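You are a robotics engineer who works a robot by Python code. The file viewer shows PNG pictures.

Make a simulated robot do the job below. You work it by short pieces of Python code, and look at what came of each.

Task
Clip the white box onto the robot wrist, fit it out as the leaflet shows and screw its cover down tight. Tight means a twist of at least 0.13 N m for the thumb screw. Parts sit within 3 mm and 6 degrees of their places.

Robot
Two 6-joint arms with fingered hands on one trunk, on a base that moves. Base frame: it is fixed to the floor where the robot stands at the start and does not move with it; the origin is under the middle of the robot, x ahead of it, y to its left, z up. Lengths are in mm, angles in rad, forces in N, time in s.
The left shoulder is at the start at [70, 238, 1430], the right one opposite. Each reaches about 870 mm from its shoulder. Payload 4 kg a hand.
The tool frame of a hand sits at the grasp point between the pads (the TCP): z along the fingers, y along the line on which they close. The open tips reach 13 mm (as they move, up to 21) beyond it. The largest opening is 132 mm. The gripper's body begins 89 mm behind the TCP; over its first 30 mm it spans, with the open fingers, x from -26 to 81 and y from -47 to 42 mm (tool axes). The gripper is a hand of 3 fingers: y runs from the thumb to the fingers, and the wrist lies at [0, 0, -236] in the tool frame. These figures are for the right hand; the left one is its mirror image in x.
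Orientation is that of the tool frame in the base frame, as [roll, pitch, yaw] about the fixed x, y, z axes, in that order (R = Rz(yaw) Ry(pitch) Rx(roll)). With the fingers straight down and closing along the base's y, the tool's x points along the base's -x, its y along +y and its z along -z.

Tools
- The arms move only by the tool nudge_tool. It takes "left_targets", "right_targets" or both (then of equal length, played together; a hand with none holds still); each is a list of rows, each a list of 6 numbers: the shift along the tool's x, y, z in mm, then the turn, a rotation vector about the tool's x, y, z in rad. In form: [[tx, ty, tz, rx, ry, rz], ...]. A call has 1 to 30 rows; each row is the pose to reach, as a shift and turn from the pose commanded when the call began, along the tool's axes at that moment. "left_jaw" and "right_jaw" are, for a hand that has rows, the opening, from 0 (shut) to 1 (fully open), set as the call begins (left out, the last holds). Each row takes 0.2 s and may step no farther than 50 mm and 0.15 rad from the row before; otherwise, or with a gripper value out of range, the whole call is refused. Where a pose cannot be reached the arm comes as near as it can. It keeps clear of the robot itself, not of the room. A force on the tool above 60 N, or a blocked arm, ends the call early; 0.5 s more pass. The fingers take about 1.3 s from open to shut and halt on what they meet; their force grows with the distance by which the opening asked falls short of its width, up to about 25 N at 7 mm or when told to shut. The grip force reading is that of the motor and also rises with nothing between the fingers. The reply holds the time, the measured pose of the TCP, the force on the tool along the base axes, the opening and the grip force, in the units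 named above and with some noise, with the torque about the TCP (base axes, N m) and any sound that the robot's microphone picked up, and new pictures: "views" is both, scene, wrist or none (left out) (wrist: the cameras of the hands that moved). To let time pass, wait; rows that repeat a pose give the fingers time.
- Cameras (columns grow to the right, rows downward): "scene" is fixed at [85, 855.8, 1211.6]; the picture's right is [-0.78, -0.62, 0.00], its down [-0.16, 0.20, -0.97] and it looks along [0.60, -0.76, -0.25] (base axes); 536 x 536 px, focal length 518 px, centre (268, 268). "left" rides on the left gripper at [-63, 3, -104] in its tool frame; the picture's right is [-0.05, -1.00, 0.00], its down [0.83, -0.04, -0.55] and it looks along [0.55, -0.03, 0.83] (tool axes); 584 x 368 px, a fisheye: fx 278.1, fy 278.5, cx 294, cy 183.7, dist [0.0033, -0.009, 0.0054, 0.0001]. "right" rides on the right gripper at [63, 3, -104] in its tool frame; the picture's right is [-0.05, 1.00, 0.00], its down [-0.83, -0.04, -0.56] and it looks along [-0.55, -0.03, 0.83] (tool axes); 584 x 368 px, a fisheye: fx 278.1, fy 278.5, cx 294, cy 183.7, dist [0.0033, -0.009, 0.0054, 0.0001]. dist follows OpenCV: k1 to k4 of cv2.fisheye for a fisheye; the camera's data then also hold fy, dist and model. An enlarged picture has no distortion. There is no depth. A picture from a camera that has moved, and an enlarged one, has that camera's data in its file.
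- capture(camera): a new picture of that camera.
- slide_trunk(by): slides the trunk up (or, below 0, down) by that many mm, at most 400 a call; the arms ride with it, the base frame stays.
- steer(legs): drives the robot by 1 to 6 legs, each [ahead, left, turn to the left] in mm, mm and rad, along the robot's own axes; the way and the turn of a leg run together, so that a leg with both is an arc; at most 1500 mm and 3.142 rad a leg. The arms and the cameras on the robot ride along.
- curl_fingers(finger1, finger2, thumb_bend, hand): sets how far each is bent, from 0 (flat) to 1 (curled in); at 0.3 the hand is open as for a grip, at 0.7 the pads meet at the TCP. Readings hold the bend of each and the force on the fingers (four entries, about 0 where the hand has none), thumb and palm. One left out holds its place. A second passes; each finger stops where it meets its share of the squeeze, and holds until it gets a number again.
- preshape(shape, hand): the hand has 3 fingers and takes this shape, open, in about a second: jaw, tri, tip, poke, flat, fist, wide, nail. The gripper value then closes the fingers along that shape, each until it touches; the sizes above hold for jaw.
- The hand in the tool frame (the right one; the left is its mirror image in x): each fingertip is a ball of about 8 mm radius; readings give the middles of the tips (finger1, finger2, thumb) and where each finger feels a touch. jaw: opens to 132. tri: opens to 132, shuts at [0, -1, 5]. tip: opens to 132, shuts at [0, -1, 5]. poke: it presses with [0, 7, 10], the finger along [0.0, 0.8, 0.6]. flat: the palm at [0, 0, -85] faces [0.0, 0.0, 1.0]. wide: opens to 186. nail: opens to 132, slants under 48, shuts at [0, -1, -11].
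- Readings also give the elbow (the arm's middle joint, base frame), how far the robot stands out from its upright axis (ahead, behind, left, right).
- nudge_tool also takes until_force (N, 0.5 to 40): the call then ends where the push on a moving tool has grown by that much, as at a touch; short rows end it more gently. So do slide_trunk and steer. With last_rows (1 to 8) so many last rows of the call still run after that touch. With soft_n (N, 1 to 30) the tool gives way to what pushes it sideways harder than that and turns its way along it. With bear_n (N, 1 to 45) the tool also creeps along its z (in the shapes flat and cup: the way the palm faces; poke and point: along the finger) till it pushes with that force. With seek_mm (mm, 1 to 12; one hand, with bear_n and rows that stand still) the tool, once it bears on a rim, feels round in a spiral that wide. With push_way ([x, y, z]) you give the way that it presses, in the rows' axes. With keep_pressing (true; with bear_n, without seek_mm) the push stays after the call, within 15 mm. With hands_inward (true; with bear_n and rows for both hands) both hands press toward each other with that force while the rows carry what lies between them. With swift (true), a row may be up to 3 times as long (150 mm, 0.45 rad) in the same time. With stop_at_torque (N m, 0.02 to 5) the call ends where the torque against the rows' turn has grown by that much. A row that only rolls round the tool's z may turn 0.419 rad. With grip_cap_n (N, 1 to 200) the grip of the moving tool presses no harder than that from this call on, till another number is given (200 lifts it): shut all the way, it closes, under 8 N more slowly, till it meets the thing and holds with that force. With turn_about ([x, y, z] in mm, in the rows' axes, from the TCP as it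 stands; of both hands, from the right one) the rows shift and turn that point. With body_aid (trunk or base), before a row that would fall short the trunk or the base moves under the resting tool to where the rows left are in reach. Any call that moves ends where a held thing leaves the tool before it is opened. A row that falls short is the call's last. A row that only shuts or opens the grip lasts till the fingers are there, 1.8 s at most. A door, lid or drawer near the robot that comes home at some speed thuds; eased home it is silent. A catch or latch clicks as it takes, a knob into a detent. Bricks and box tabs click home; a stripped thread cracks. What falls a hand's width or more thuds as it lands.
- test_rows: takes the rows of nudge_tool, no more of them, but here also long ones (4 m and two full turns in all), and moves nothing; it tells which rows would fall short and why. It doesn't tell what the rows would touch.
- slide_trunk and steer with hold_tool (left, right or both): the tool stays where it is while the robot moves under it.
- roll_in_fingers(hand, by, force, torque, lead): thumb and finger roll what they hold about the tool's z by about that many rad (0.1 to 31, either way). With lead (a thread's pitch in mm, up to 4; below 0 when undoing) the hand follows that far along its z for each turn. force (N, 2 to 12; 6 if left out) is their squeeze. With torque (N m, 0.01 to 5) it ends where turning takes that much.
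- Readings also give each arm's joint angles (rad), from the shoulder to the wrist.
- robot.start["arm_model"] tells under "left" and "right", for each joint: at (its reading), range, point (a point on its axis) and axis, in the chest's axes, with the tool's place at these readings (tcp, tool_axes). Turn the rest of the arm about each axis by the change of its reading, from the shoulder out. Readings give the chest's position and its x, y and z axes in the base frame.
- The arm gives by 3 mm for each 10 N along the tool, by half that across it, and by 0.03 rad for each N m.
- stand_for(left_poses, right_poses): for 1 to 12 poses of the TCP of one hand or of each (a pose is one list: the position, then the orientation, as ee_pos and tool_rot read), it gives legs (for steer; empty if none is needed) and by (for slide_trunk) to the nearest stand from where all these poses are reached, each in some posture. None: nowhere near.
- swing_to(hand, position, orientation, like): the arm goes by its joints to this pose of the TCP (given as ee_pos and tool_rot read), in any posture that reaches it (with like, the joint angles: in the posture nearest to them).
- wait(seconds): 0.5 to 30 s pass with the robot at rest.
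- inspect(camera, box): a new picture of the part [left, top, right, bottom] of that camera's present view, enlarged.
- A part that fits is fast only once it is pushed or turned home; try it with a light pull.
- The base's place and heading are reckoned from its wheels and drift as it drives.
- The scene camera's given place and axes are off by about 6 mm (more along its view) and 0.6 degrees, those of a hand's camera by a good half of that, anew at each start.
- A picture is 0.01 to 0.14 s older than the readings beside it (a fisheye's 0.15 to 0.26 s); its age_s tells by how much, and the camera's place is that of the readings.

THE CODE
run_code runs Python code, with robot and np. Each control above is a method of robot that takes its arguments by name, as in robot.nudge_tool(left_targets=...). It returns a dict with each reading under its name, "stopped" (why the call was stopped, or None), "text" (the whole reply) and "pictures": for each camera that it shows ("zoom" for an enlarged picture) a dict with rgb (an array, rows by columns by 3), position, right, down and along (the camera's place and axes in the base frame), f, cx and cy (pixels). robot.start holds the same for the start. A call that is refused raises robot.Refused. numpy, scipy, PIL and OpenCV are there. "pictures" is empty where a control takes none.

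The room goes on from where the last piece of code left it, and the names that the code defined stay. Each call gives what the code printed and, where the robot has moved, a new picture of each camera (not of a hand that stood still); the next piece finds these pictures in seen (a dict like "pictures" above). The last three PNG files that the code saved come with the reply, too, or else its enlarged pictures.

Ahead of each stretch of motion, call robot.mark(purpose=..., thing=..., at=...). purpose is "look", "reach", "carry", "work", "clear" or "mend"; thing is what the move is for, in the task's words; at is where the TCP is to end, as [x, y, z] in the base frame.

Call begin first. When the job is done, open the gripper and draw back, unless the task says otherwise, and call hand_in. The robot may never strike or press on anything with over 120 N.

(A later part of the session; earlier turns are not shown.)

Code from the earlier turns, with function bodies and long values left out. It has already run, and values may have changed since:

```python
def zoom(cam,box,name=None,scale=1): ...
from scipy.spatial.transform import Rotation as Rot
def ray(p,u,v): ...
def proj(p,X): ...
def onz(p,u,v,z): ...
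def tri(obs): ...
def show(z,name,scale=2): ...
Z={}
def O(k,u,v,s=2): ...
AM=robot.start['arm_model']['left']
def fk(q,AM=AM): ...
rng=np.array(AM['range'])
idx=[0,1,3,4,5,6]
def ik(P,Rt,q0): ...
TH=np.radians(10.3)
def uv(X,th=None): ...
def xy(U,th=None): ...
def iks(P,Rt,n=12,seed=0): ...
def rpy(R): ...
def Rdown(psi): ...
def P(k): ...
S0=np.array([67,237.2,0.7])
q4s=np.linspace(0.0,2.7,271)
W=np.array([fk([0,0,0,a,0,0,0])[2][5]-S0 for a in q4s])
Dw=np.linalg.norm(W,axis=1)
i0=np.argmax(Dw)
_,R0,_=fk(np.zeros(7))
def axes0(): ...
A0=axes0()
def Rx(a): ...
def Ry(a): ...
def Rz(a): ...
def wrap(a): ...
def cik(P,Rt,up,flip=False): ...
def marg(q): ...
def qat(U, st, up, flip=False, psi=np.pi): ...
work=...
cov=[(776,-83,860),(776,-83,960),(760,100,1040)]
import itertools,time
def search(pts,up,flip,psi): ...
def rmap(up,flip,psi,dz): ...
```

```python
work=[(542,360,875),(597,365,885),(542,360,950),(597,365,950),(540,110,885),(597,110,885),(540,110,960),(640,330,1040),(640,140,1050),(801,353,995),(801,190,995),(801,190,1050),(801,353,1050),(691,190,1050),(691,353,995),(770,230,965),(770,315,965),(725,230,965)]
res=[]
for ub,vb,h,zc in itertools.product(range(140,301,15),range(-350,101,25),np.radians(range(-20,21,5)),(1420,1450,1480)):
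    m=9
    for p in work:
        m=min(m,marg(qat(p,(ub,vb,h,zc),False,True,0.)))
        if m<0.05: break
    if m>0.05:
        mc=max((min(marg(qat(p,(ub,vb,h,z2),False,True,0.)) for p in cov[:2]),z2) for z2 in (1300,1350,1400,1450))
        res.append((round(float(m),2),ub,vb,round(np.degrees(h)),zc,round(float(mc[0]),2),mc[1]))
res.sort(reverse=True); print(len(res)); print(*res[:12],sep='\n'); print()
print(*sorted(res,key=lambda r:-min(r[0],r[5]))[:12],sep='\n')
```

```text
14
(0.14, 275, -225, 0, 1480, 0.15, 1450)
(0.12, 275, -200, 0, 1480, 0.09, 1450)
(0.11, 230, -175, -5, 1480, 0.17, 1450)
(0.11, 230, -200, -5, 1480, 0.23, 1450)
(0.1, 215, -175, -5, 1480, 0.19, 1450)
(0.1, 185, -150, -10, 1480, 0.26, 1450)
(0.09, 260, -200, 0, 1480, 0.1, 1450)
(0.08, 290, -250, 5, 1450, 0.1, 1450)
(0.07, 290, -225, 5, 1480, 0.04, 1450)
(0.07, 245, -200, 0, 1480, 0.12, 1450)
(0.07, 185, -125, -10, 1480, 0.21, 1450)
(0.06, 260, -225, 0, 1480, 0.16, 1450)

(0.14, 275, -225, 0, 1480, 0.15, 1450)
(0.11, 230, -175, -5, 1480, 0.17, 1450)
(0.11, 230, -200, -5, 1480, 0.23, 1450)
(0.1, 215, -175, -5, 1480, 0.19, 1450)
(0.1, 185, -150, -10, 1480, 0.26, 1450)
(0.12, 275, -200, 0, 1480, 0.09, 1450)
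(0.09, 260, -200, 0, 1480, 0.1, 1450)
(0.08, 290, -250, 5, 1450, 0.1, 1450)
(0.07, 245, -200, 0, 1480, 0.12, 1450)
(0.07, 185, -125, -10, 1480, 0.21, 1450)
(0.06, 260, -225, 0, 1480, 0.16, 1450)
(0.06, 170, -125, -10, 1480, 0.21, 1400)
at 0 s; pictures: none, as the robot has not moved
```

```python
for st in [(270,-215,0,1485),(250,-200,np.radians(-3),1485)]:
    print(st)
    for p in work+cov:
        q=qat(p,st,False,True,0.); print('  ',p,q,round(marg(q),2), None if q is None else (fk(q)[2][3]+[st[0],st[1],st[3]]).round())
for st in [(270,-450,0,1485),(270,-500,0,1485),(200,-450,0,1485),(200,-500,0,1485),(200,-350,np.radians(-20),1485),(150,-450,0,1485)]:
    print(st)
    for p in [(582,-266,875),(582,-266,930),(582,-266,1000),(620,-266,1030),(680,-200,1030)]:
        q=qat(p,st,False,True,0.); print('  ',p,q,round(marg(q),2))
for k,uvp,z in [('rlegs',(568,672),0),('rlegs',(160,772),0),('rlegs',(440,556),100),('rlegs',(15,912),841),('rlegs',(45,640),20),('rlegs',(80,790),300)]:
    print(uvp,uv(onz(Z[k],uvp[0]/2,uvp[1]/2,z)),onz(Z[k],uvp[0]/2,uvp[1]/2,z))
Z['rleft']=zoom('right',[0,0,260,260],'a.png',1.5)
Z['lright']=zoom('left',[400,40,584,300],'b.png',1.5)
```

```text
(270, -215, 0, 1485)
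   (542, 360, 875) [-0.37  0.89  0.    1.29  1.   -1.04 -0.25] 0.59 [ 293.  270. 1286.]
   (597, 365, 885) [-0.14  0.81  0.    1.17  0.9  -1.16 -0.32] 0.66 [ 336.  255. 1264.]
   (542, 360, 950) [-0.66  1.25  0.    1.55  1.27 -0.91 -0.02] 0.22 [ 300.  327. 1388.]
   (597, 365, 950) [-0.3   1.02  0.    1.4   1.07 -1.19 -0.15] 0.45 [ 317.  296. 1317.]
   (540, 110, 885) [-0.45  0.35  0.    1.87  0.32 -1.41  0.1 ] 0.6 [ 234.  132. 1201.]
   (597, 110, 885) [-0.27  0.3   0.    1.74  0.29 -1.47  0.05] 0.54 [ 286.  117. 1182.]
   (540, 110, 960) [-0.49  0.5   0.    2.12  0.44 -1.57  0.25] 0.4 [ 231.  177. 1224.]
   (640, 330, 1040) [-0.27  1.19  0.    1.63  1.18 -1.33  0.06] 0.28 [ 335.  320. 1363.]
   (640, 140, 1050) [-0.12  0.63  0.    2.05  0.65 -1.84  0.28] 0.16 [ 337.  210. 1224.]
   (801, 353, 995) [ 0.7   0.59  0.    0.62  0.44 -1.43 -0.48] 0.27 [ 532.  201. 1302.]
   (801, 190, 995) [ 0.43  0.38  0.    1.22  0.34 -1.67 -0.13] 0.33 [ 488.  140. 1227.]
   (801, 190, 1050) [ 0.44  0.42  0.    1.36  0.39 -1.82 -0.09] 0.18 [ 491.  152. 1234.]
   (801, 353, 1050) [ 0.65  0.65  0.    0.85  0.5  -1.61 -0.41] 0.4 [ 516.  215. 1300.]
   (691, 190, 1050) [ 0.05  0.66  0.    1.81  0.68 -1.81  0.15] 0.2 [ 380.  219. 1234.]
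   (691, 353, 995) [ 0.11  0.85  0.    1.27  0.84 -1.49 -0.22] 0.52 [ 391.  262. 1278.]
   (770, 230, 965) [ 0.34  0.47  0.    1.2   0.44 -1.58 -0.16] 0.43 [ 460.  167. 1226.]
   (770, 315, 965) [ 0.45  0.58  0.    0.93  0.52 -1.47 -0.34] 0.53 [ 481.  199. 1258.]
   (725, 230, 965) [ 0.16  0.54  0.    1.41  0.54 -1.59 -0.09] 0.41 [ 411.  188. 1220.]
   (776, -83, 860) [ 0.38 -0.2   0.    0.92 -0.19 -1.31  0.12] 0.2 [ 481.  -41. 1205.]
   (776, -83, 960) [ 0.31 -0.25  0.    1.34 -0.24 -1.65  0.06] 0.15 [ 460.  -58. 1199.]
   (760, 100, 1040) [ 0.28  0.24  0.    1.64  0.24 -1.92  0.02] 0.09 [ 454.   98. 1195.]
(250, -200, np.float64(-0.05235987755982989), 1485)
   (542, 360, 875) [-0.41  0.9   0.    1.31  1.02 -1.01 -0.19] 0.57 [ 266.  289. 1292.]
   (597, 365, 885) [-0.18  0.83  0.    1.19  0.93 -1.14 -0.26] 0.64 [ 308.  275. 1269.]
   (542, 360, 950) [-0.74  1.31  0.    1.57  1.31 -0.83  0.06] 0.16 [ 284.  347. 1405.]
   (597, 365, 950) [-0.35  1.06  0.    1.42  1.11 -1.15 -0.09] 0.41 [ 291.  317. 1328.]
   (540, 110, 885) [-0.44  0.35  0.    1.86  0.32 -1.41  0.15] 0.6 [ 217.  146. 1200.]
   (597, 110, 885) [-0.26  0.31  0.    1.73  0.3  -1.47  0.1 ] 0.54 [ 269.  134. 1182.]
   (540, 110, 960) [-0.48  0.5   0.    2.11  0.44 -1.58  0.3 ] 0.4 [ 214.  190. 1222.]
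   (640, 330, 1040) [-0.34  1.26  0.    1.64  1.24 -1.26  0.12] 0.21 [ 313.  342. 1384.]
   (640, 140, 1050) [-0.11  0.64  0.    2.04  0.67 -1.83  0.34] 0.18 [ 318.  230. 1228.]
   (801, 353, 995) [ 0.69  0.62  0.    0.62  0.47 -1.43 -0.44] 0.27 [ 506.  223. 1303.]
   (801, 190, 995) [ 0.43  0.4   0.    1.2   0.37 -1.66 -0.09] 0.35 [ 468.  163. 1231.]
   (801, 190, 1050) [ 0.45  0.44  0.    1.34  0.41 -1.81 -0.05] 0.2 [ 470.  175. 1238.]
   (801, 353, 1050) [ 0.63  0.68  0.    0.85  0.53 -1.6  -0.37] 0.4 [ 489.  238. 1302.]
   (691, 190, 1050) [ 0.04  0.69  0.    1.8   0.71 -1.79  0.2 ] 0.21 [ 358.  240. 1239.]
   (691, 353, 995) [ 0.07  0.88  0.    1.28  0.88 -1.46 -0.17] 0.54 [ 362.  284. 1285.]
   (770, 230, 965) [ 0.33  0.49  0.    1.19  0.46 -1.57 -0.12] 0.44 [ 438.  189. 1229.]
   (770, 315, 965) [ 0.43  0.61  0.    0.93  0.55 -1.47 -0.3 ] 0.54 [ 455.  220. 1260.]
   (725, 230, 965) [ 0.15  0.57  0.    1.4   0.56 -1.58 -0.04] 0.43 [ 389.  210. 1223.]
   (776, -83, 860) [ 0.43 -0.17  0.    0.85 -0.16 -1.29  0.17] 0.23 [ 476.  -17. 1211.]
   (776, -83, 960) [ 0.35 -0.21  0.    1.29 -0.2  -1.65  0.11] 0.19 [ 453.  -31. 1202.]
   (760, 100, 1040) [ 0.3   0.27  0.    1.61  0.27 -1.91  0.06] 0.1 [ 436.  122. 1199.]
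(270, -450, 0, 1485)
   (582, -266, 875) [-0.3  -0.19  0.    1.76 -0.18 -1.46 -0.04] 0.22
   (582, -266, 930) [-0.33 -0.23  0.    1.95 -0.22 -1.62 -0.09] 0.17
   (582, -266, 1000) [-0.31 -0.32  0.    2.16 -0.31 -1.82 -0.18] 0.08
   (620, -266, 1030) [-0.16 -0.3   0.    2.12 -0.32 -1.94 -0.17] 0.07
   (680, -200, 1030) [ 0.04  0.06  0.    1.95  0.06 -1.98  0.02] 0.02
(270, -500, 0, 1485)
   (582, -266, 875) [-0.3  -0.01  0.    1.78 -0.01 -1.48 -0.  ] 0.39
   (582, -266, 930) [-0.32 -0.01  0.    1.97 -0.01 -1.65 -0.01] 0.36
   (582, -266, 1000) [-0.3  -0.02  0.    2.17 -0.02 -1.87 -0.01] 0.13
   (620, -266, 1030) [-0.15 -0.02  0.    2.14 -0.02 -1.99 -0.01] 0.01
   (680, -200, 1030) [ 0.03  0.27  0.    1.93  0.29 -1.95  0.1 ] 0.06
(200, -450, 0, 1485)
   (582, -266, 875) [-0.09 -0.15  0.    1.57 -0.15 -1.49 -0.  ] 0.25
   (582, -266, 930) [-0.1  -0.18  0.    1.76 -0.18 -1.65 -0.03] 0.22
   (582, -266, 1000) [-0.08 -0.23  0.    1.95 -0.24 -1.87 -0.09] 0.14
   (620, -266, 1030) [ 0.06 -0.22  0.    1.9  -0.23 -1.95 -0.07] 0.05
   (680, -200, 1030) [ 0.25  0.04  0.    1.69  0.04 -1.93  0.01] 0.07
(200, -500, 0, 1485)
   (582, -266, 875) [-0.09 -0.01  0.    1.58 -0.01 -1.5  -0.  ] 0.39
   (582, -266, 930) [-0.1  -0.01  0.    1.77 -0.01 -1.67 -0.  ] 0.33
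   (582, -266, 1000) [-0.07 -0.01  0.    1.97 -0.01 -1.9  -0.01] 0.11
   (620, -266, 1030) [ 0.07 -0.01  0.    1.91 -0.01 -1.98 -0.  ] 0.03
   (680, -200, 1030) [ 0.24  0.2   0.    1.67  0.2  -1.91  0.02] 0.09
(200, -350, np.float64(-0.3490658503988659), 1485)
   (582, -266, 875) [-0.25 -0.09  0.    1.73 -0.09 -1.48  0.33] 0.31
   (582, -266, 930) [-0.26 -0.11  0.    1.92 -0.11 -1.65  0.31] 0.29
   (582, -266, 1000) [-0.24 -0.15  0.    2.12 -0.15 -1.87  0.27] 0.13
   (620, -266, 1030) [-0.1  -0.08  0.    2.09 -0.08 -1.99  0.31] 0.02
   (680, -200, 1030) [-0.    0.3   0.    1.96  0.33 -1.94  0.47] 0.07
(150, -450, 0, 1485)
   (582, -266, 875) [ 0.07 -0.13  0.    1.4  -0.13 -1.47  0.02] 0.27
   (582, -266, 930) [ 0.06 -0.16  0.    1.59 -0.16 -1.65 -0.  ] 0.25
   (582, -266, 1000) [ 0.08 -0.19  0.    1.79 -0.2  -1.86 -0.04] 0.15
   (620, -266, 1030) [ 0.21 -0.18  0.    1.71 -0.18 -1.93 -0.03] 0.08
   (680, -200, 1030) [ 0.4   0.03  0.    1.47  0.03 -1.87 -0.  ] 0.14
(568, 672) [529.7  379.67   0.  ] [453.27 468.27   0.  ]
(160, 772) [ 528.27 -696.37    0.  ] [ 644.27 -590.69    0.  ]
(440, 556) [231.24  23.63 100.  ] [223.29  64.59 100.  ]
(15, 912) [ 471.25 -719.19  841.  ] [ 592.25 -623.34  841.  ]
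(45, 640) [ 172.22 -860.43   20.  ] [ 323.29 -815.77   20.  ]
(80, 790) [ 465.4  -812.95  300.  ] [ 603.25 -716.63  300.  ]
at 0 s; pictures: a.png, b.png
```

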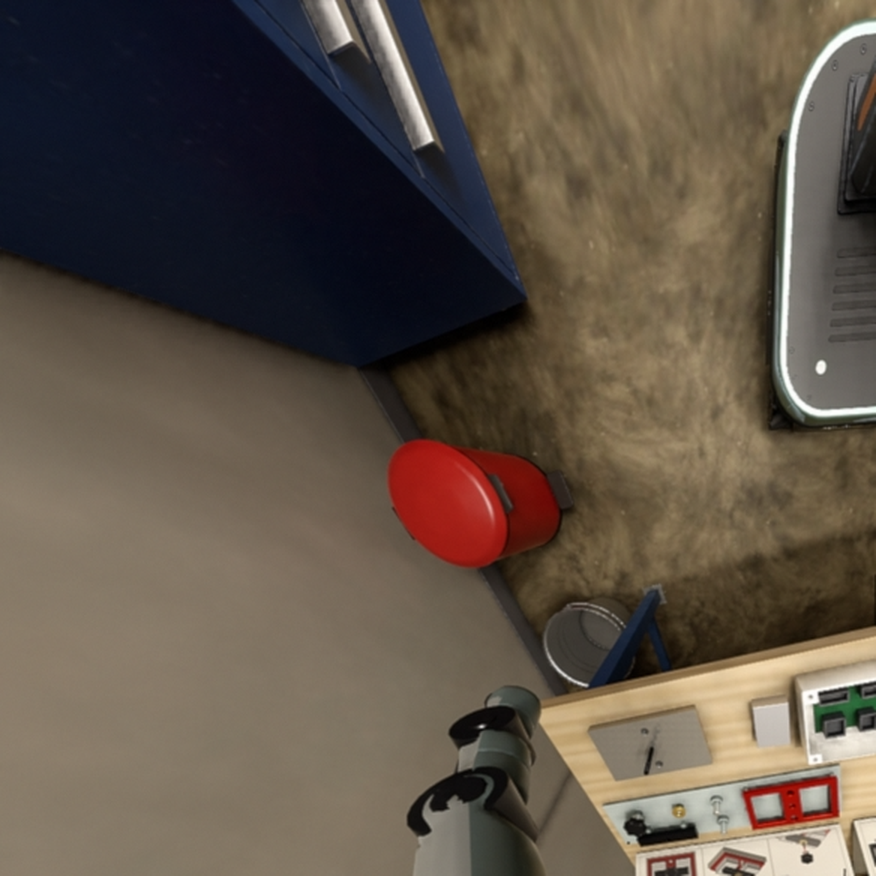

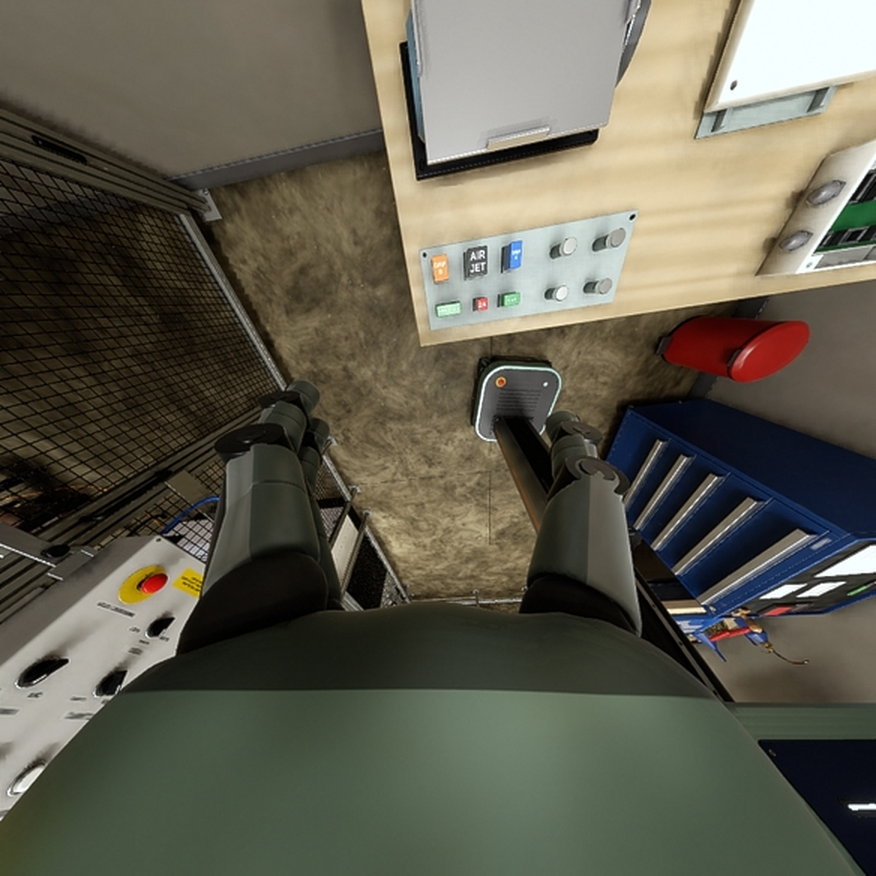

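```python
for nm,uvp,z in [('cab front corner',(526,302),0),('cab back',(385,362),0),('wall',(497,570),0),('wall2',(560,665),0),('pedal',(570,490),20),('base fr',(770,428),50),('base back r',(800,110),250),('cab2',(425,5),0)]:
    print(nm,uv(onz(Z['rleft'],uvp[0]/1.5,uvp[1]/1.5,z)),onz(Z['rleft'],uvp[0]/1.5,uvp[1]/1.5,z))
q=cik(np.array([420,457,1183-1429.]),Rdown(np.pi/2),False,True);print(q)
for st in [(210,-450,0,1485)]:
  for p in [(582,-266,1000),(600,-266,1020),(640,-266,1030),(640,-200,1030),(640,-100,1060),(640,0,1100),(620,-150,1030)]:
    q=qat(p,st,False,True,0.); print('  ',p,q,round(marg(q),2))
```

```text
cab front corner [-215.21 -781.73    0.  ] [ -71.96 -807.61    0.  ]
cab back [ -205.33 -1204.78     0.  ] [   13.4  -1222.08     0.  ]
wall [  324.37 -1213.45     0.  ] [  536.11 -1135.89     0.  ]
wall2 [  710.6 -1171.8     0. ] [  908.67 -1025.86     0.  ]
pedal [ 169.22 -847.28   20.  ] [ 317.99 -803.36   20.  ]
base fr [ 166.6  -229.04   50.  ] [ 204.87 -195.56   50.  ]
base back r [-203.7  -155.79  250.  ] [-172.57 -189.7   250.  ]
cab2 [-590.99 -770.84    0.  ] [-443.64 -864.08    0.  ]
[ 0.27  1.13  0.    1.91  1.24 -1.96  1.91]
   (582, -266, 1000) [-0.11 -0.24  0.    1.99 -0.25 -1.86 -0.1 ] 0.14
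   (600, -266, 1020) [-0.04 -0.24  0.    1.98 -0.26 -1.93 -0.1 ] 0.08
   (640, -266, 1030) [ 0.09 -0.21  0.    1.86 -0.22 -1.95 -0.06] 0.06
   (640, -200, 1030) [ 0.1   0.05  0.    1.88  0.06 -1.97  0.02] 0.03
   (640, -100, 1060) [ 0.11  0.46  0.    1.87  0.5  -1.95  0.14] 0.06
   (640, 0, 1100) [ 0.11  0.85  0.    1.78  0.88 -1.82  0.16] 0.19
   (620, -150, 1030) [ 0.03  0.27  0.    1.93  0.29 -1.95  0.1 ] 0.06
at 0 s; pictures: none, as the robot has not moved
```

```python
qa=np.array(AM['at']); qb=cik(np.array([372,184,-470.]),Rdown(0),False,True); print(qb,marg(qb))
pa=fk(qa)[0];pb=fk(qb)[0]
for s in np.linspace(0,1,11):
    q=qa+(qb-qa)*s; p,R,pts=fk(q); d=(pb-pa)/np.linalg.norm(pb-pa)
    print(round(s,1),p+[0,0,1485],round(np.linalg.norm(np.cross(p-pa,d))),pts[3]+[0,0,1485])
print('leaflet top',uv(tri([(robot.start['pictures']['scene'],75,191),(robot.start['pictures']['right'],511,331)])[0]))
```

```text
[-0.1  -0.26  0.    2.02 -0.27 -1.91 -0.12] 0.0994188005272636
0.0 [ 415.8  456.2 1241.9] 0 [ 131.2  532.6 1596.4]
0.1 [ 469.02  382.29 1226.54] 71 [ 110.83  552.78 1531.78]
0.2 [ 524.1   337.06 1250.89] 144 [  92.26  557.38 1463.77]
0.3 [ 569.62  334.77 1289.17] 197 [  76.46  546.18 1395.81]
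0.4 [ 596.12  370.62 1312.23] 212 [  64.15  519.72 1331.39]
0.5 [ 598.74  423.05 1299.02] 192 [  55.74  479.31 1273.82]
0.6 [ 577.97  462.33 1244.73] 160 [  51.33  426.95 1226.11]
0.7 [ 538.58  462.05 1162.58] 143 [  50.72  365.22 1190.77]
0.8 [ 487.21  409.21 1078.74] 130 [  53.44  297.17 1169.7 ]
0.9 [ 430.16  309.19 1022.46] 87 [  58.8   226.16 1164.06]
1.0 [ 371.94  183.85 1015.03] 0 [  65.93  155.7  1174.26]
leaflet top [1090.54   63.95 1065.39]
at 0 s; pictures: none, as the robot has not moved
```

```python
LOG=[]
def brief(r,keys=('t','left_ee_pos','left_tool_rot','left_wrist_force','left_moment','left_grip_width','left_finger_force','left_fingertips','left_joint angles','chest position','robot x, y, heading')):
    global last
    last=r; LOG.append({k:v for k,v in r.items() if k!='pictures'})
    print('stopped:',r.get('stopped'))
    skip=('right_','trunk travel','stands out','chest axes','left_elbow','left_bend','left_shape')
    print('\n'.join(l for l in r['text'].split('\n') if not l.startswith(skip)))
robot.mark(purpose='reach',thing='white box',at=[620,-158,878])
r=robot.slide_trunk(by=55); brief(r)
try:
    r=robot.swing_to(hand='left',position=[395,195,1020],orientation=list(rpy(Rdown(0))),like=list(cik(np.array([392,194,-465.]),Rdown(0),False,True))); brief(r)
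except robot.Refused as e: print('refused',e)
```

```text
stopped: None
t: 1.3
left_ee_pos: [421.7, 458.1, 1236.7]
left_tool_rot: [3.141, -0.004, 3.141]
left_wrist_force: [-0.1, -0.4, 0.1]
left_moment: [0.03, 0.0, 0.03]
left_grip_width: 132.1
left_finger_force: 0.1
left_finger forces: [0.0, 0.0, 0.0, 0.0, 0.0, 0.0]
left_fingertips: [[-12.4, 73.7, 5.6], [12.0, 73.1, 5.4], [0.3, -75.0, 3.0]]
left_joint angles: [-0.291, 1.97, 0.0, 1.929, -1.297, 1.161, -1.211]
robot x, y, heading: [1.3, 3.6, 0.002]
chest position: [4.4, 0.5, 1483.2]
refused it found no way there; nothing moved
at 1 s; pictures: scene, right, left
```

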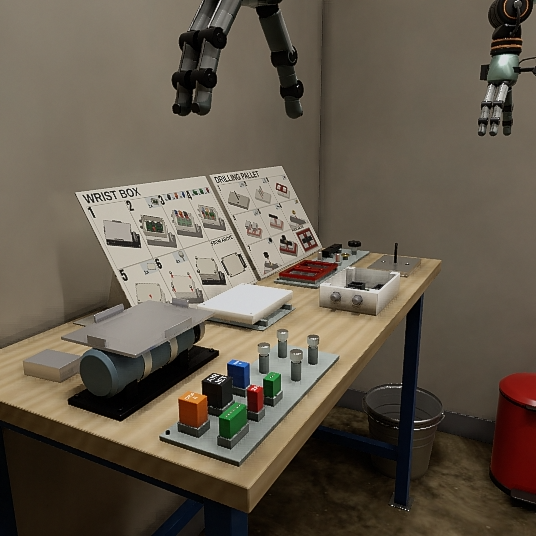

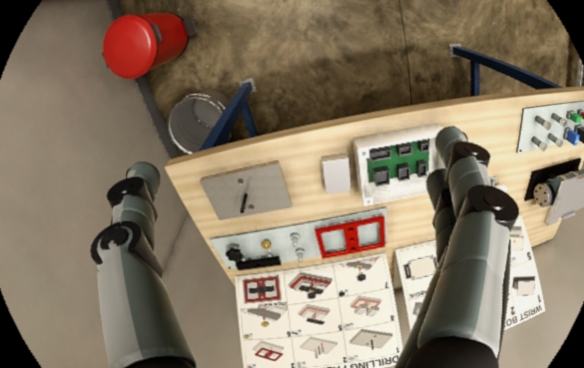

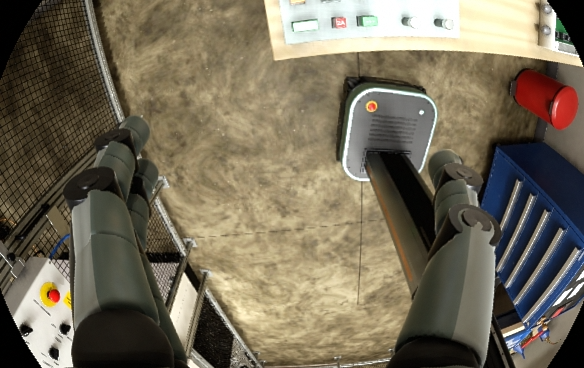

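```python
Z['l1']=zoom('left',[255,0,485,80]); Z['l1w']=zoom('left',[400,40,584,300]); Z['r1box']=zoom('right',[340,120,460,220]); Z['shand1']=zoom('scene',[160,0,320,130])
def dev(qa,qb):
    pa=fk(qa)[0];pb=fk(qb)[0]; m=0;m2=0;lo=0
    for s in np.linspace(0,1,21):
        p=fk(qa+(qb-qa)*s)[0]; t=np.clip((p-pa)@(pb-pa)/((pb-pa)@(pb-pa)),0,1)
        m=max(m,np.linalg.norm(p-pa-t*(pb-pa))); m2=max(m2,np.linalg.norm(p-pa-s*(pb-pa))); lo=max(lo,min(pa[2],pb[2])-p[2])
    return round(m),round(m2),round(lo)
res=[]
for x,y,z,tilt in itertools.product((400,450,500,550),(195,260,330,400),(-465,-420,-370),(0,0.2,0.4)):
    qb=cik(np.array([x,y,z],float),Ry(-tilt)@Rdown(0),False,True)
    if marg(qb)>0.05: res.append((dev(qa,qb),x,y,z,tilt,round(marg(qb),2)))
res.sort(); print(*[r for r in res if r[4]==0][:14],sep='\n'); print(); print(*res[:14],sep='\n')
```

```text
((221, 304, 3), 400, 195, -465, 0, np.float64(0.07))
((229, 309, 0), 400, 260, -465, 0, np.float64(0.06))
((235, 311, 0), 400, 330, -465, 0, np.float64(0.14))
((236, 326, 3), 450, 195, -465, 0, np.float64(0.09))
((239, 312, 0), 400, 400, -465, 0, np.float64(0.28))
((247, 329, 0), 450, 260, -465, 0, np.float64(0.08))
((249, 309, 0), 400, 400, -420, 0, np.float64(0.2))
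((257, 331, 0), 450, 330, -465, 0, np.float64(0.13))
((258, 350, 4), 500, 195, -465, 0, np.float64(0.13))
((263, 308, 0), 400, 400, -370, 0, np.float64(0.14))
((269, 335, 0), 450, 400, -465, 0, np.float64(0.23))
((269, 351, 0), 500, 260, -465, 0, np.float64(0.13))
((278, 331, 0), 450, 400, -420, 0, np.float64(0.12))
((284, 354, 0), 500, 330, -465, 0, np.float64(0.16))

((188, 214, 0), 400, 195, -465, 0.4, np.float64(0.14))
((191, 228, 0), 400, 400, -465, 0.4, np.float64(0.47))
((198, 217, 0), 400, 400, -420, 0.4, np.float64(0.22))
((198, 233, 0), 450, 195, -465, 0.4, np.float64(0.19))
((200, 217, 0), 400, 195, -420, 0.4, np.float64(0.08))
((201, 229, 0), 400, 260, -465, 0.4, np.float64(0.33))
((202, 233, 0), 400, 330, -465, 0.4, np.float64(0.37))
((207, 260, 0), 400, 195, -465, 0.2, np.float64(0.18))
((208, 250, 0), 450, 400, -465, 0.4, np.float64(0.6))
((210, 236, 0), 450, 195, -420, 0.4, np.float64(0.16))
((210, 245, 0), 450, 260, -465, 0.4, np.float64(0.47))
((210, 256, 0), 500, 195, -465, 0.4, np.float64(0.23))
((211, 270, 0), 400, 400, -465, 0.2, np.float64(0.55))
((213, 250, 0), 450, 330, -465, 0.4, np.float64(0.51))
at 1 s; pictures: 033_zoom.png, 034_zoom.png, 035_zoom.png
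```

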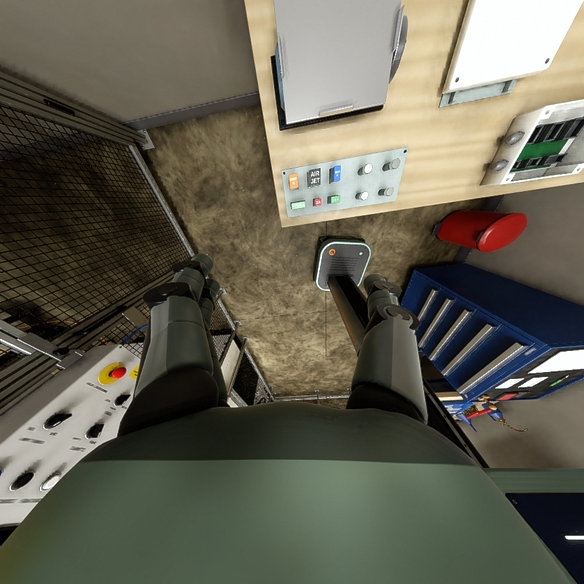

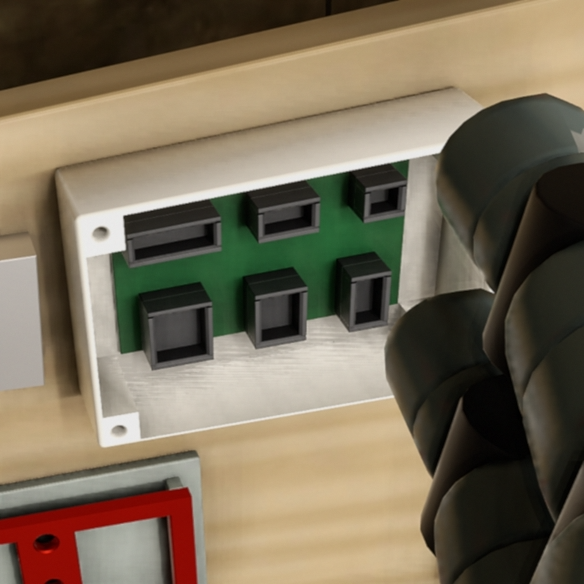

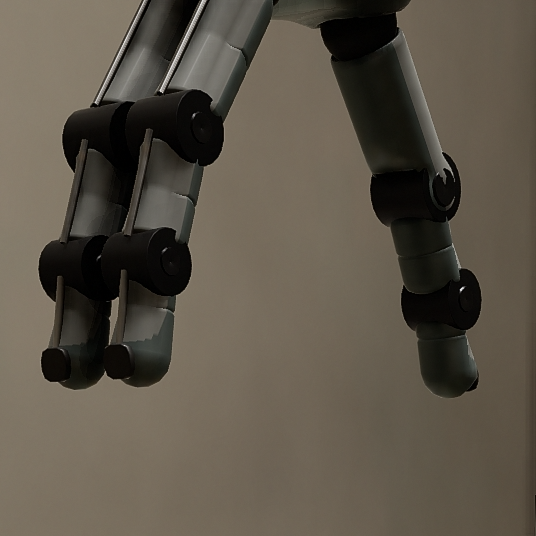

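```python
ch=np.array(last['chest position'])
for tilt in (0.5,0.6,0.7):
    Rt=Ry(-tilt)@Rdown(0); Pc=np.array([392,195,-465.]); qb=cik(Pc,Rt,False,True); print(tilt,qb,dev(qa,qb),marg(qb))
    try:
        r=robot.swing_to(hand='left',position=list(Pc+ch),orientation=list(rpy(Rt)),like=list(qb)); brief(r); break
    except robot.Refused as e: print('refused',e)
```

```text
0.5 [-0.43 -0.28  0.    2.22 -0.17 -1.28 -0.17] (176, 188, 0) 0.12243339497581834
refused it found no way there; nothing moved
0.6 [-0.5  -0.28  0.    2.23 -0.14 -1.12 -0.19] (164, 168, 0) 0.11798985334686529
refused it found no way there; nothing moved
0.7 [-0.57 -0.28  0.    2.22 -0.1  -0.95 -0.21] (151, 152, 0) 0.12105683786576399
refused it found no way there; nothing moved
at 1 s; pictures: scene
```

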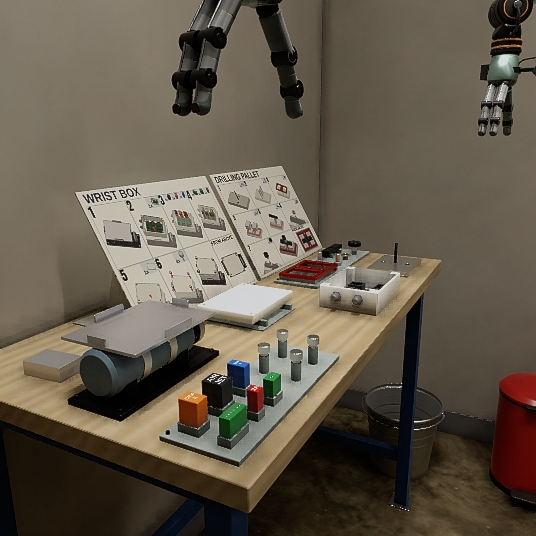

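```python
def Rof(r): return Rot.from_euler('xyz',r['left_tool_rot']).as_matrix()
Pnow=np.array(last['left_ee_pos']); Rnow=Rof(last)
def row(P,R,P0,R0_): return list(R0_.T@(np.array(P)-P0))+list(Rot.from_matrix(R0_.T@R).as_rotvec())
for Pc,tilt in [((392,195,-465),0),((392,195,-465),0.5),((392,260,-465),0),((392,330,-465),0),((506,132,-620),0),((506,132,-520),0),((372,184,-610),0),((372,240,-610),0)]:
    r=robot.test_rows(left_targets=[row(np.array(Pc)+ch,Ry(-tilt)@Rdown(0),Pnow,Rnow)]); print(Pc,tilt,r['text'],'\n')
```

```text
(392, 195, -465) 0 left hand would fall short: row 1 (row 1: joint 2 at its end (1 is at the shoulder); short by 188.0 mm and 0.855 rad; no clear posture reaches the last pose from here; it does with the base -100.0 mm ahead and 0.0 to the left; it does with the tool turned by [-0.192, -0.192, 0.0] rad about the base axes; with body_aid the robot looks for a place from which the rows are in reach)
left fingertips at the last pose, as now bent (base frame): [[469.0, 182.0, 1016.0], [469.0, 206.0, 1016.0], [320.0, 194.0, 1017.0]] 

(392, 195, -465) 0.5 left hand would fall short: row 1 (row 1: joint 2 at its end (1 is at the shoulder); short by 183.0 mm and 0.873 rad; no clear posture reaches the last pose from here; it does with the base -71.0 mm ahead and -71.0 to the left; it does with the tool turned by [-0.157, -0.192, -0.087] rad about the base axes; with body_aid the robot looks for a place from which the rows are in reach)
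left fingertips at the last pose, as now bent (base frame): [[462.0, 182.0, 1053.0], [462.0, 206.0, 1053.0], [331.0, 194.0, 981.0]] 

(392, 260, -465) 0 left hand would fall short: row 1 (row 1: joint 2 at its end (1 is at the shoulder); short by 126.0 mm and 0.663 rad; another posture of the arm reaches the last pose; with body_aid the robot looks for a place from which the rows are in reach)
left fingertips at the last pose, as now bent (base frame): [[469.0, 247.0, 1016.0], [469.0, 271.0, 1016.0], [320.0, 259.0, 1017.0]] 

(392, 330, -465) 0 left hand would fall short: row 1 (row 1: joint 2 at its end (1 is at the shoulder); short by 53.0 mm and 0.314 rad; another posture of the arm reaches the last pose; with body_aid the robot looks for a place from which the rows are in reach)
left fingertips at the last pose, as now bent (base frame): [[469.0, 317.0, 1016.0], [469.0, 341.0, 1016.0], [320.0, 329.0, 1017.0]] 

(506, 132, -620) 0 left hand would fall short: row 1 (row 1: joint 2 at its end (1 is at the shoulder); short by 365.0 mm and 1.134 rad; no clear posture reaches the last pose from here; it does with the base 0.0 mm ahead and -100.0 to the left; it does with the tool turned by [-0.192, -0.192, 0.0] rad about the base axes; with body_aid the robot looks for a place from which the rows are in reach)
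left fingertips at the last pose, as now bent (base frame): [[583.0, 119.0, 862.0], [583.0, 143.0, 862.0], [434.0, 131.0, 862.0]] 

(506, 132, -520) 0 left hand would fall short: row 1 (row 1: joint 2 at its end (1 is at the shoulder); short by 308.0 mm and 1.1 rad; no clear posture reaches the last pose from here; it does with the base -71.0 mm ahead and -71.0 to the left; it does with the tool turned by [0.0, 0.262, 0.0] rad about the base axes; with body_aid the robot looks for a place from which the rows are in reach)
left fingertips at the last pose, as now bent (base frame): [[583.0, 119.0, 962.0], [583.0, 143.0, 962.0], [434.0, 131.0, 962.0]] 

(372, 184, -610) 0 left hand would fall short: row 1 (row 1: joint 2 at its end (1 is at the shoulder); short by 272.0 mm and 0.925 rad; another posture of the arm reaches the last pose; with body_aid the robot looks for a place from which the rows are in reach)
left fingertips at the last pose, as now bent (base frame): [[449.0, 171.0, 871.0], [449.0, 195.0, 871.0], [300.0, 183.0, 872.0]] 

(372, 240, -610) 0 left hand would fall short: row 1 (row 1: joint 2 at its end (1 is at the shoulder); short by 224.0 mm and 0.82 rad; another posture of the arm reaches the last pose; with body_aid the robot looks for a place from which the rows are in reach)
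left fingertips at the last pose, as now bent (base frame): [[449.0, 227.0, 871.0], [449.0, 251.0, 871.0], [300.0, 239.0, 872.0]]
at 1 s; pictures: scene
```

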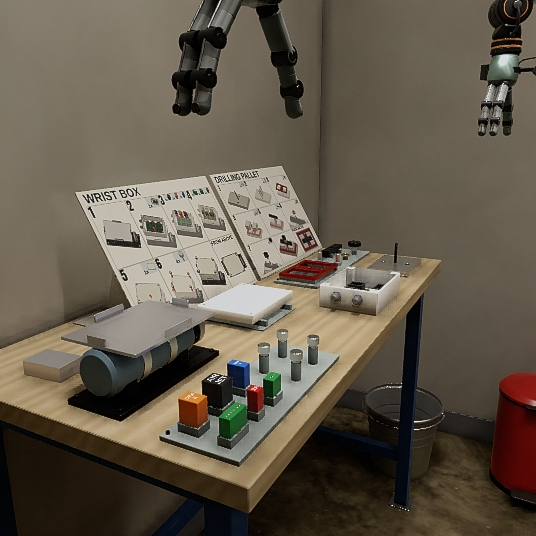

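```python
for Pc in [(540,150,-600),(540,165,-600),(540,180,-600),(540,195,-600),(540,165,-520),(540,180,-520),(540,195,-520),(392,215,-465),(392,230,-465),(372,170,-610)]:
    r=robot.test_rows(left_targets=[row(np.array(Pc)+ch,Rdown(0),Pnow,Rnow)]); print(Pc,cik(np.array(Pc,float),Rdown(0),False,True),r['text'].split('rad;')[1][:60])
```

```text
(540, 150, -600) [ 0.48 -0.16  0.    0.86 -0.14 -1.35  0.11]  another posture of the arm reaches the last pose; with body
(540, 165, -600) [ 0.47 -0.13  0.    0.88 -0.12 -1.36  0.09]  another posture of the arm reaches the last pose; with body
(540, 180, -600) [ 0.47 -0.11  0.    0.89 -0.1  -1.36  0.07]  another posture of the arm reaches the last pose; with body
(540, 195, -600) [ 0.46 -0.08  0.    0.9  -0.07 -1.37  0.05]  another posture of the arm reaches the last pose; with body
(540, 165, -520) [ 0.42 -0.16  0.    1.21 -0.14 -1.64  0.06]  another posture of the arm reaches the last pose; with body
(540, 180, -520) [ 0.42 -0.13  0.    1.22 -0.11 -1.65  0.04]  another posture of the arm reaches the last pose; with body
(540, 195, -520) [ 0.41 -0.09  0.    1.23 -0.09 -1.65  0.03]  another posture of the arm reaches the last pose; with body
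(392, 215, -465) [-0.03 -0.1   0.    1.98 -0.11 -1.95 -0.04]  another posture of the arm reaches the last pose; with body
(392, 230, -465) [-0.03 -0.03  0.    1.98 -0.03 -1.96 -0.01]  another posture of the arm reaches the last pose; with body
(372, 170, -610) [-0.12 -0.2   0.    1.59 -0.2  -1.48 -0.  ]  no clear posture reaches the last pose from here; it does w
at 1 s; pictures: scene
```

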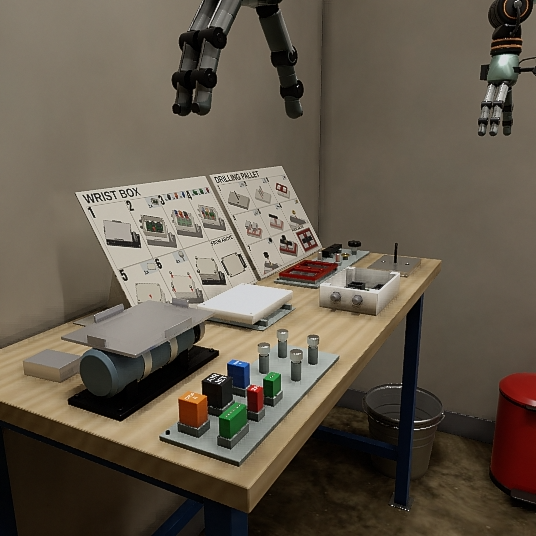

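```python
rng[1,0]=-0.18
work=[(542,360,875),(597,365,885),(542,360,925),(597,365,935),(540,110,885),(597,110,885),(540,110,940),(640,300,1030),(640,160,1040),(801,353,1000),(801,190,995),(801,190,1045),(801,353,1045),(691,190,1045),(691,353,995),(770,230,965),(770,315,965),(725,230,965),(725,230,1030)]
res=[]
for ub,vb,h in itertools.product(range(180,311,10),range(-300,-150,10),np.radians(range(-10,7,2))):
    m=min(marg(qat(p,(ub,vb,h,1483),False,True,0.)) for p in work)
    if m>0.03:
        mc=min(marg(qat(p,(ub,vb,h,1483),False,True,0.)) for p in [(776,-83,860),(776,-83,890)])
        res.append((round(float(m),2),round(float(mc),2),ub,vb,round(np.degrees(h))))
print(*sorted(res,key=lambda r:-min(r[0],2*r[1]))[:14],sep='\n')
for st in [(200,-490,0,1483),(180,-440,np.radians(-6),1483),(200,-420,np.radians(-10),1483)]:
  print(st)
  for p in [(582,-266,875),(582,-266,1000),(600,-266,1020),(640,-200,1030)]:
    q=qat(p,st,False,True,0.); print('  ',p,q,round(marg(q),2))
```

```text
(0.18, 0.09, 200, -170, -10)
(0.21, 0.07, 200, -160, -10)
(0.16, 0.07, 210, -180, -8)
(0.13, 0.08, 220, -190, -8)
(0.12, 0.08, 190, -160, -10)
(0.16, 0.06, 220, -180, -8)
(0.18, 0.06, 230, -200, -6)
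(0.11, 0.1, 220, -200, -8)
(0.1, 0.05, 200, -170, -8)
(0.23, 0.05, 210, -170, -8)
(0.1, 0.06, 210, -160, -10)
(0.11, 0.05, 240, -200, -6)
(0.18, 0.05, 250, -220, -4)
(0.16, 0.05, 270, -240, -2)
(200, -490, 0, 1483)
   (582, -266, 875) [-0.09 -0.04  0.    1.59 -0.04 -1.5  -0.  ] 0.14
   (582, -266, 1000) [-0.07 -0.06  0.    1.97 -0.06 -1.9  -0.02] 0.11
   (600, -266, 1020) [-0.   -0.06  0.    1.96 -0.06 -1.96 -0.02] 0.05
   (640, -200, 1030) [ 0.12  0.2   0.    1.83  0.21 -1.95  0.05] 0.05
(180, -440, np.float64(-0.10471975511965978), 1483)
   (582, -266, 875) [-0.09 -0.06  0.    1.59 -0.06 -1.5   0.1 ] 0.12
   (582, -266, 1000) [-0.08 -0.1   0.    1.97 -0.1  -1.9   0.06] 0.08
   (600, -266, 1020) [-0.   -0.09  0.    1.96 -0.1  -1.96  0.07] 0.05
   (640, -200, 1030) [ 0.1   0.19  0.    1.86  0.21 -1.96  0.16] 0.05
(200, -420, np.float64(-0.17453292519943295), 1483)
   (582, -266, 875) [-0.19 -0.06  0.    1.69 -0.06 -1.5   0.17] 0.12
   (582, -266, 1000) [-0.18 -0.1   0.    2.07 -0.1  -1.89  0.12] 0.08
   (600, -266, 1020) [-0.1  -0.08  0.    2.07 -0.09 -1.96  0.13] 0.04
   (640, -200, 1030) [-0.01  0.26  0.    1.99  0.28 -1.96  0.29] 0.05
at 1 s; pictures: none, as the robot has not moved
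```

```python
for tilt in (0.0,0.4,0.55,0.7):
    Rt=Ry(-tilt)@Rdown(TH); Pc=np.array([385,240,-470.]); qb=cik(Pc,Rt,False,True); print(tilt,qb,dev(qa,qb),marg(qb))
    try:
        r=robot.swing_to(hand='left',position=list(Pc+ch),orientation=list(rpy(Rt)),like=list(qb)); brief(r); break
    except robot.Refused as e: print('refused',e)
```

```text
0.0 [-0.05  0.01  0.    2.    0.01 -1.94  0.19] (222, 303, 0) 0.06298973594285706
stopped: None
t: 7.3
left_ee_pos: [390.4, 239.6, 1012.9]
left_tool_rot: [3.141, 0.0, 1.749]
left_wrist_force: [-0.1, 0.2, 0.0]
left_moment: [0.02, -0.04, -0.01]
left_grip_width: 132.1
left_finger_force: 0.0
left_finger forces: [0.0, 0.1, 0.1, 0.1, 0.0, 0.1]
left_fingertips: [[-12.4, 73.7, 5.6], [12.0, 73.1, 5.4], [0.3, -75.0, 3.0]]
left_joint angles: [-0.051, 0.016, 0.0, 1.998, 0.016, -1.946, 0.185]
robot x, y, heading: [1.3, 3.6, 0.002]
chest position: [2.4, -2.2, 1483.1]
at 7 s; pictures: scene, left
```

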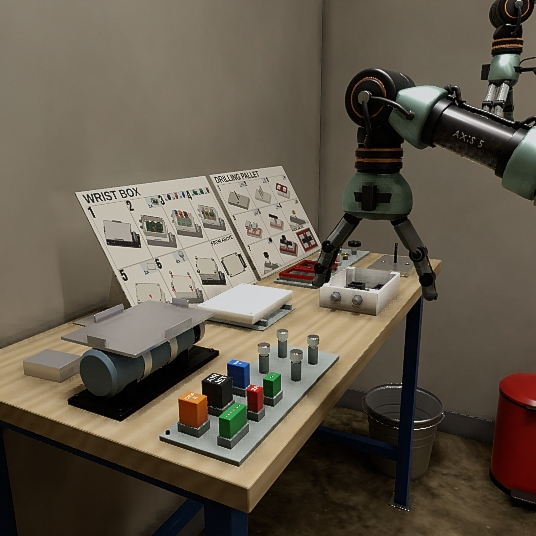

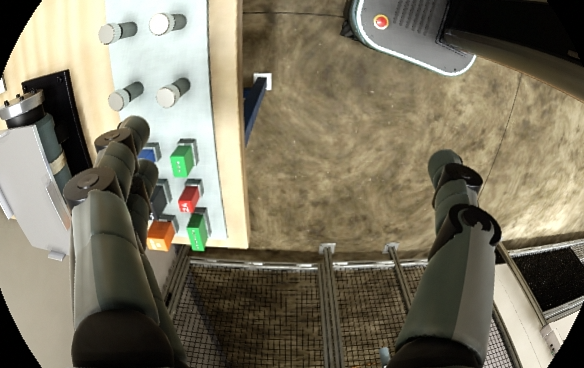

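```python
Z['l2a']=zoom('left',[90,0,220,125],'a.png',2)
Z['l2b']=zoom('left',[125,125,255,260],'b.png',2)
Z['l2c']=zoom('left',[0,60,120,270],'c.png',2)
Z['shand2']=zoom('scene',[300,180,450,320])
for i in range(6):
    r=robot.capture(camera='left'); p=r['pictures']['left']; print(p['position'],p['along']*1000,p['right']*1000,r.get('left_ee_pos'),r.get('left_tool_rot'),r.get('t'))
print(r.keys())
```

```text
[ 405.8  178.7 1113.8] [-127.7  540.8 -831.4] [-973.2 -229.9   -0.1] None None None
[ 405.8  178.7 1113.8] [-127.7  540.8 -831.4] [-973.2 -229.9   -0.1] None None None
[ 405.8  178.7 1113.8] [-127.7  540.8 -831.4] [-973.2 -229.9   -0.1] None None None
[ 405.8  178.7 1113.8] [-127.7  540.8 -831.4] [-973.2 -229.9   -0.1] None None None
[ 405.8  178.7 1113.8] [-127.7  540.8 -831.4] [-973.2 -229.9   -0.1] None None None
[ 405.8  178.7 1113.8] [-127.7  540.8 -831.4] [-973.2 -229.9   -0.1] None None None
dict_keys(['stopped', 'text', 'taken', 'pictures'])
at 7 s; pictures: a.png, b.png, c.png
```

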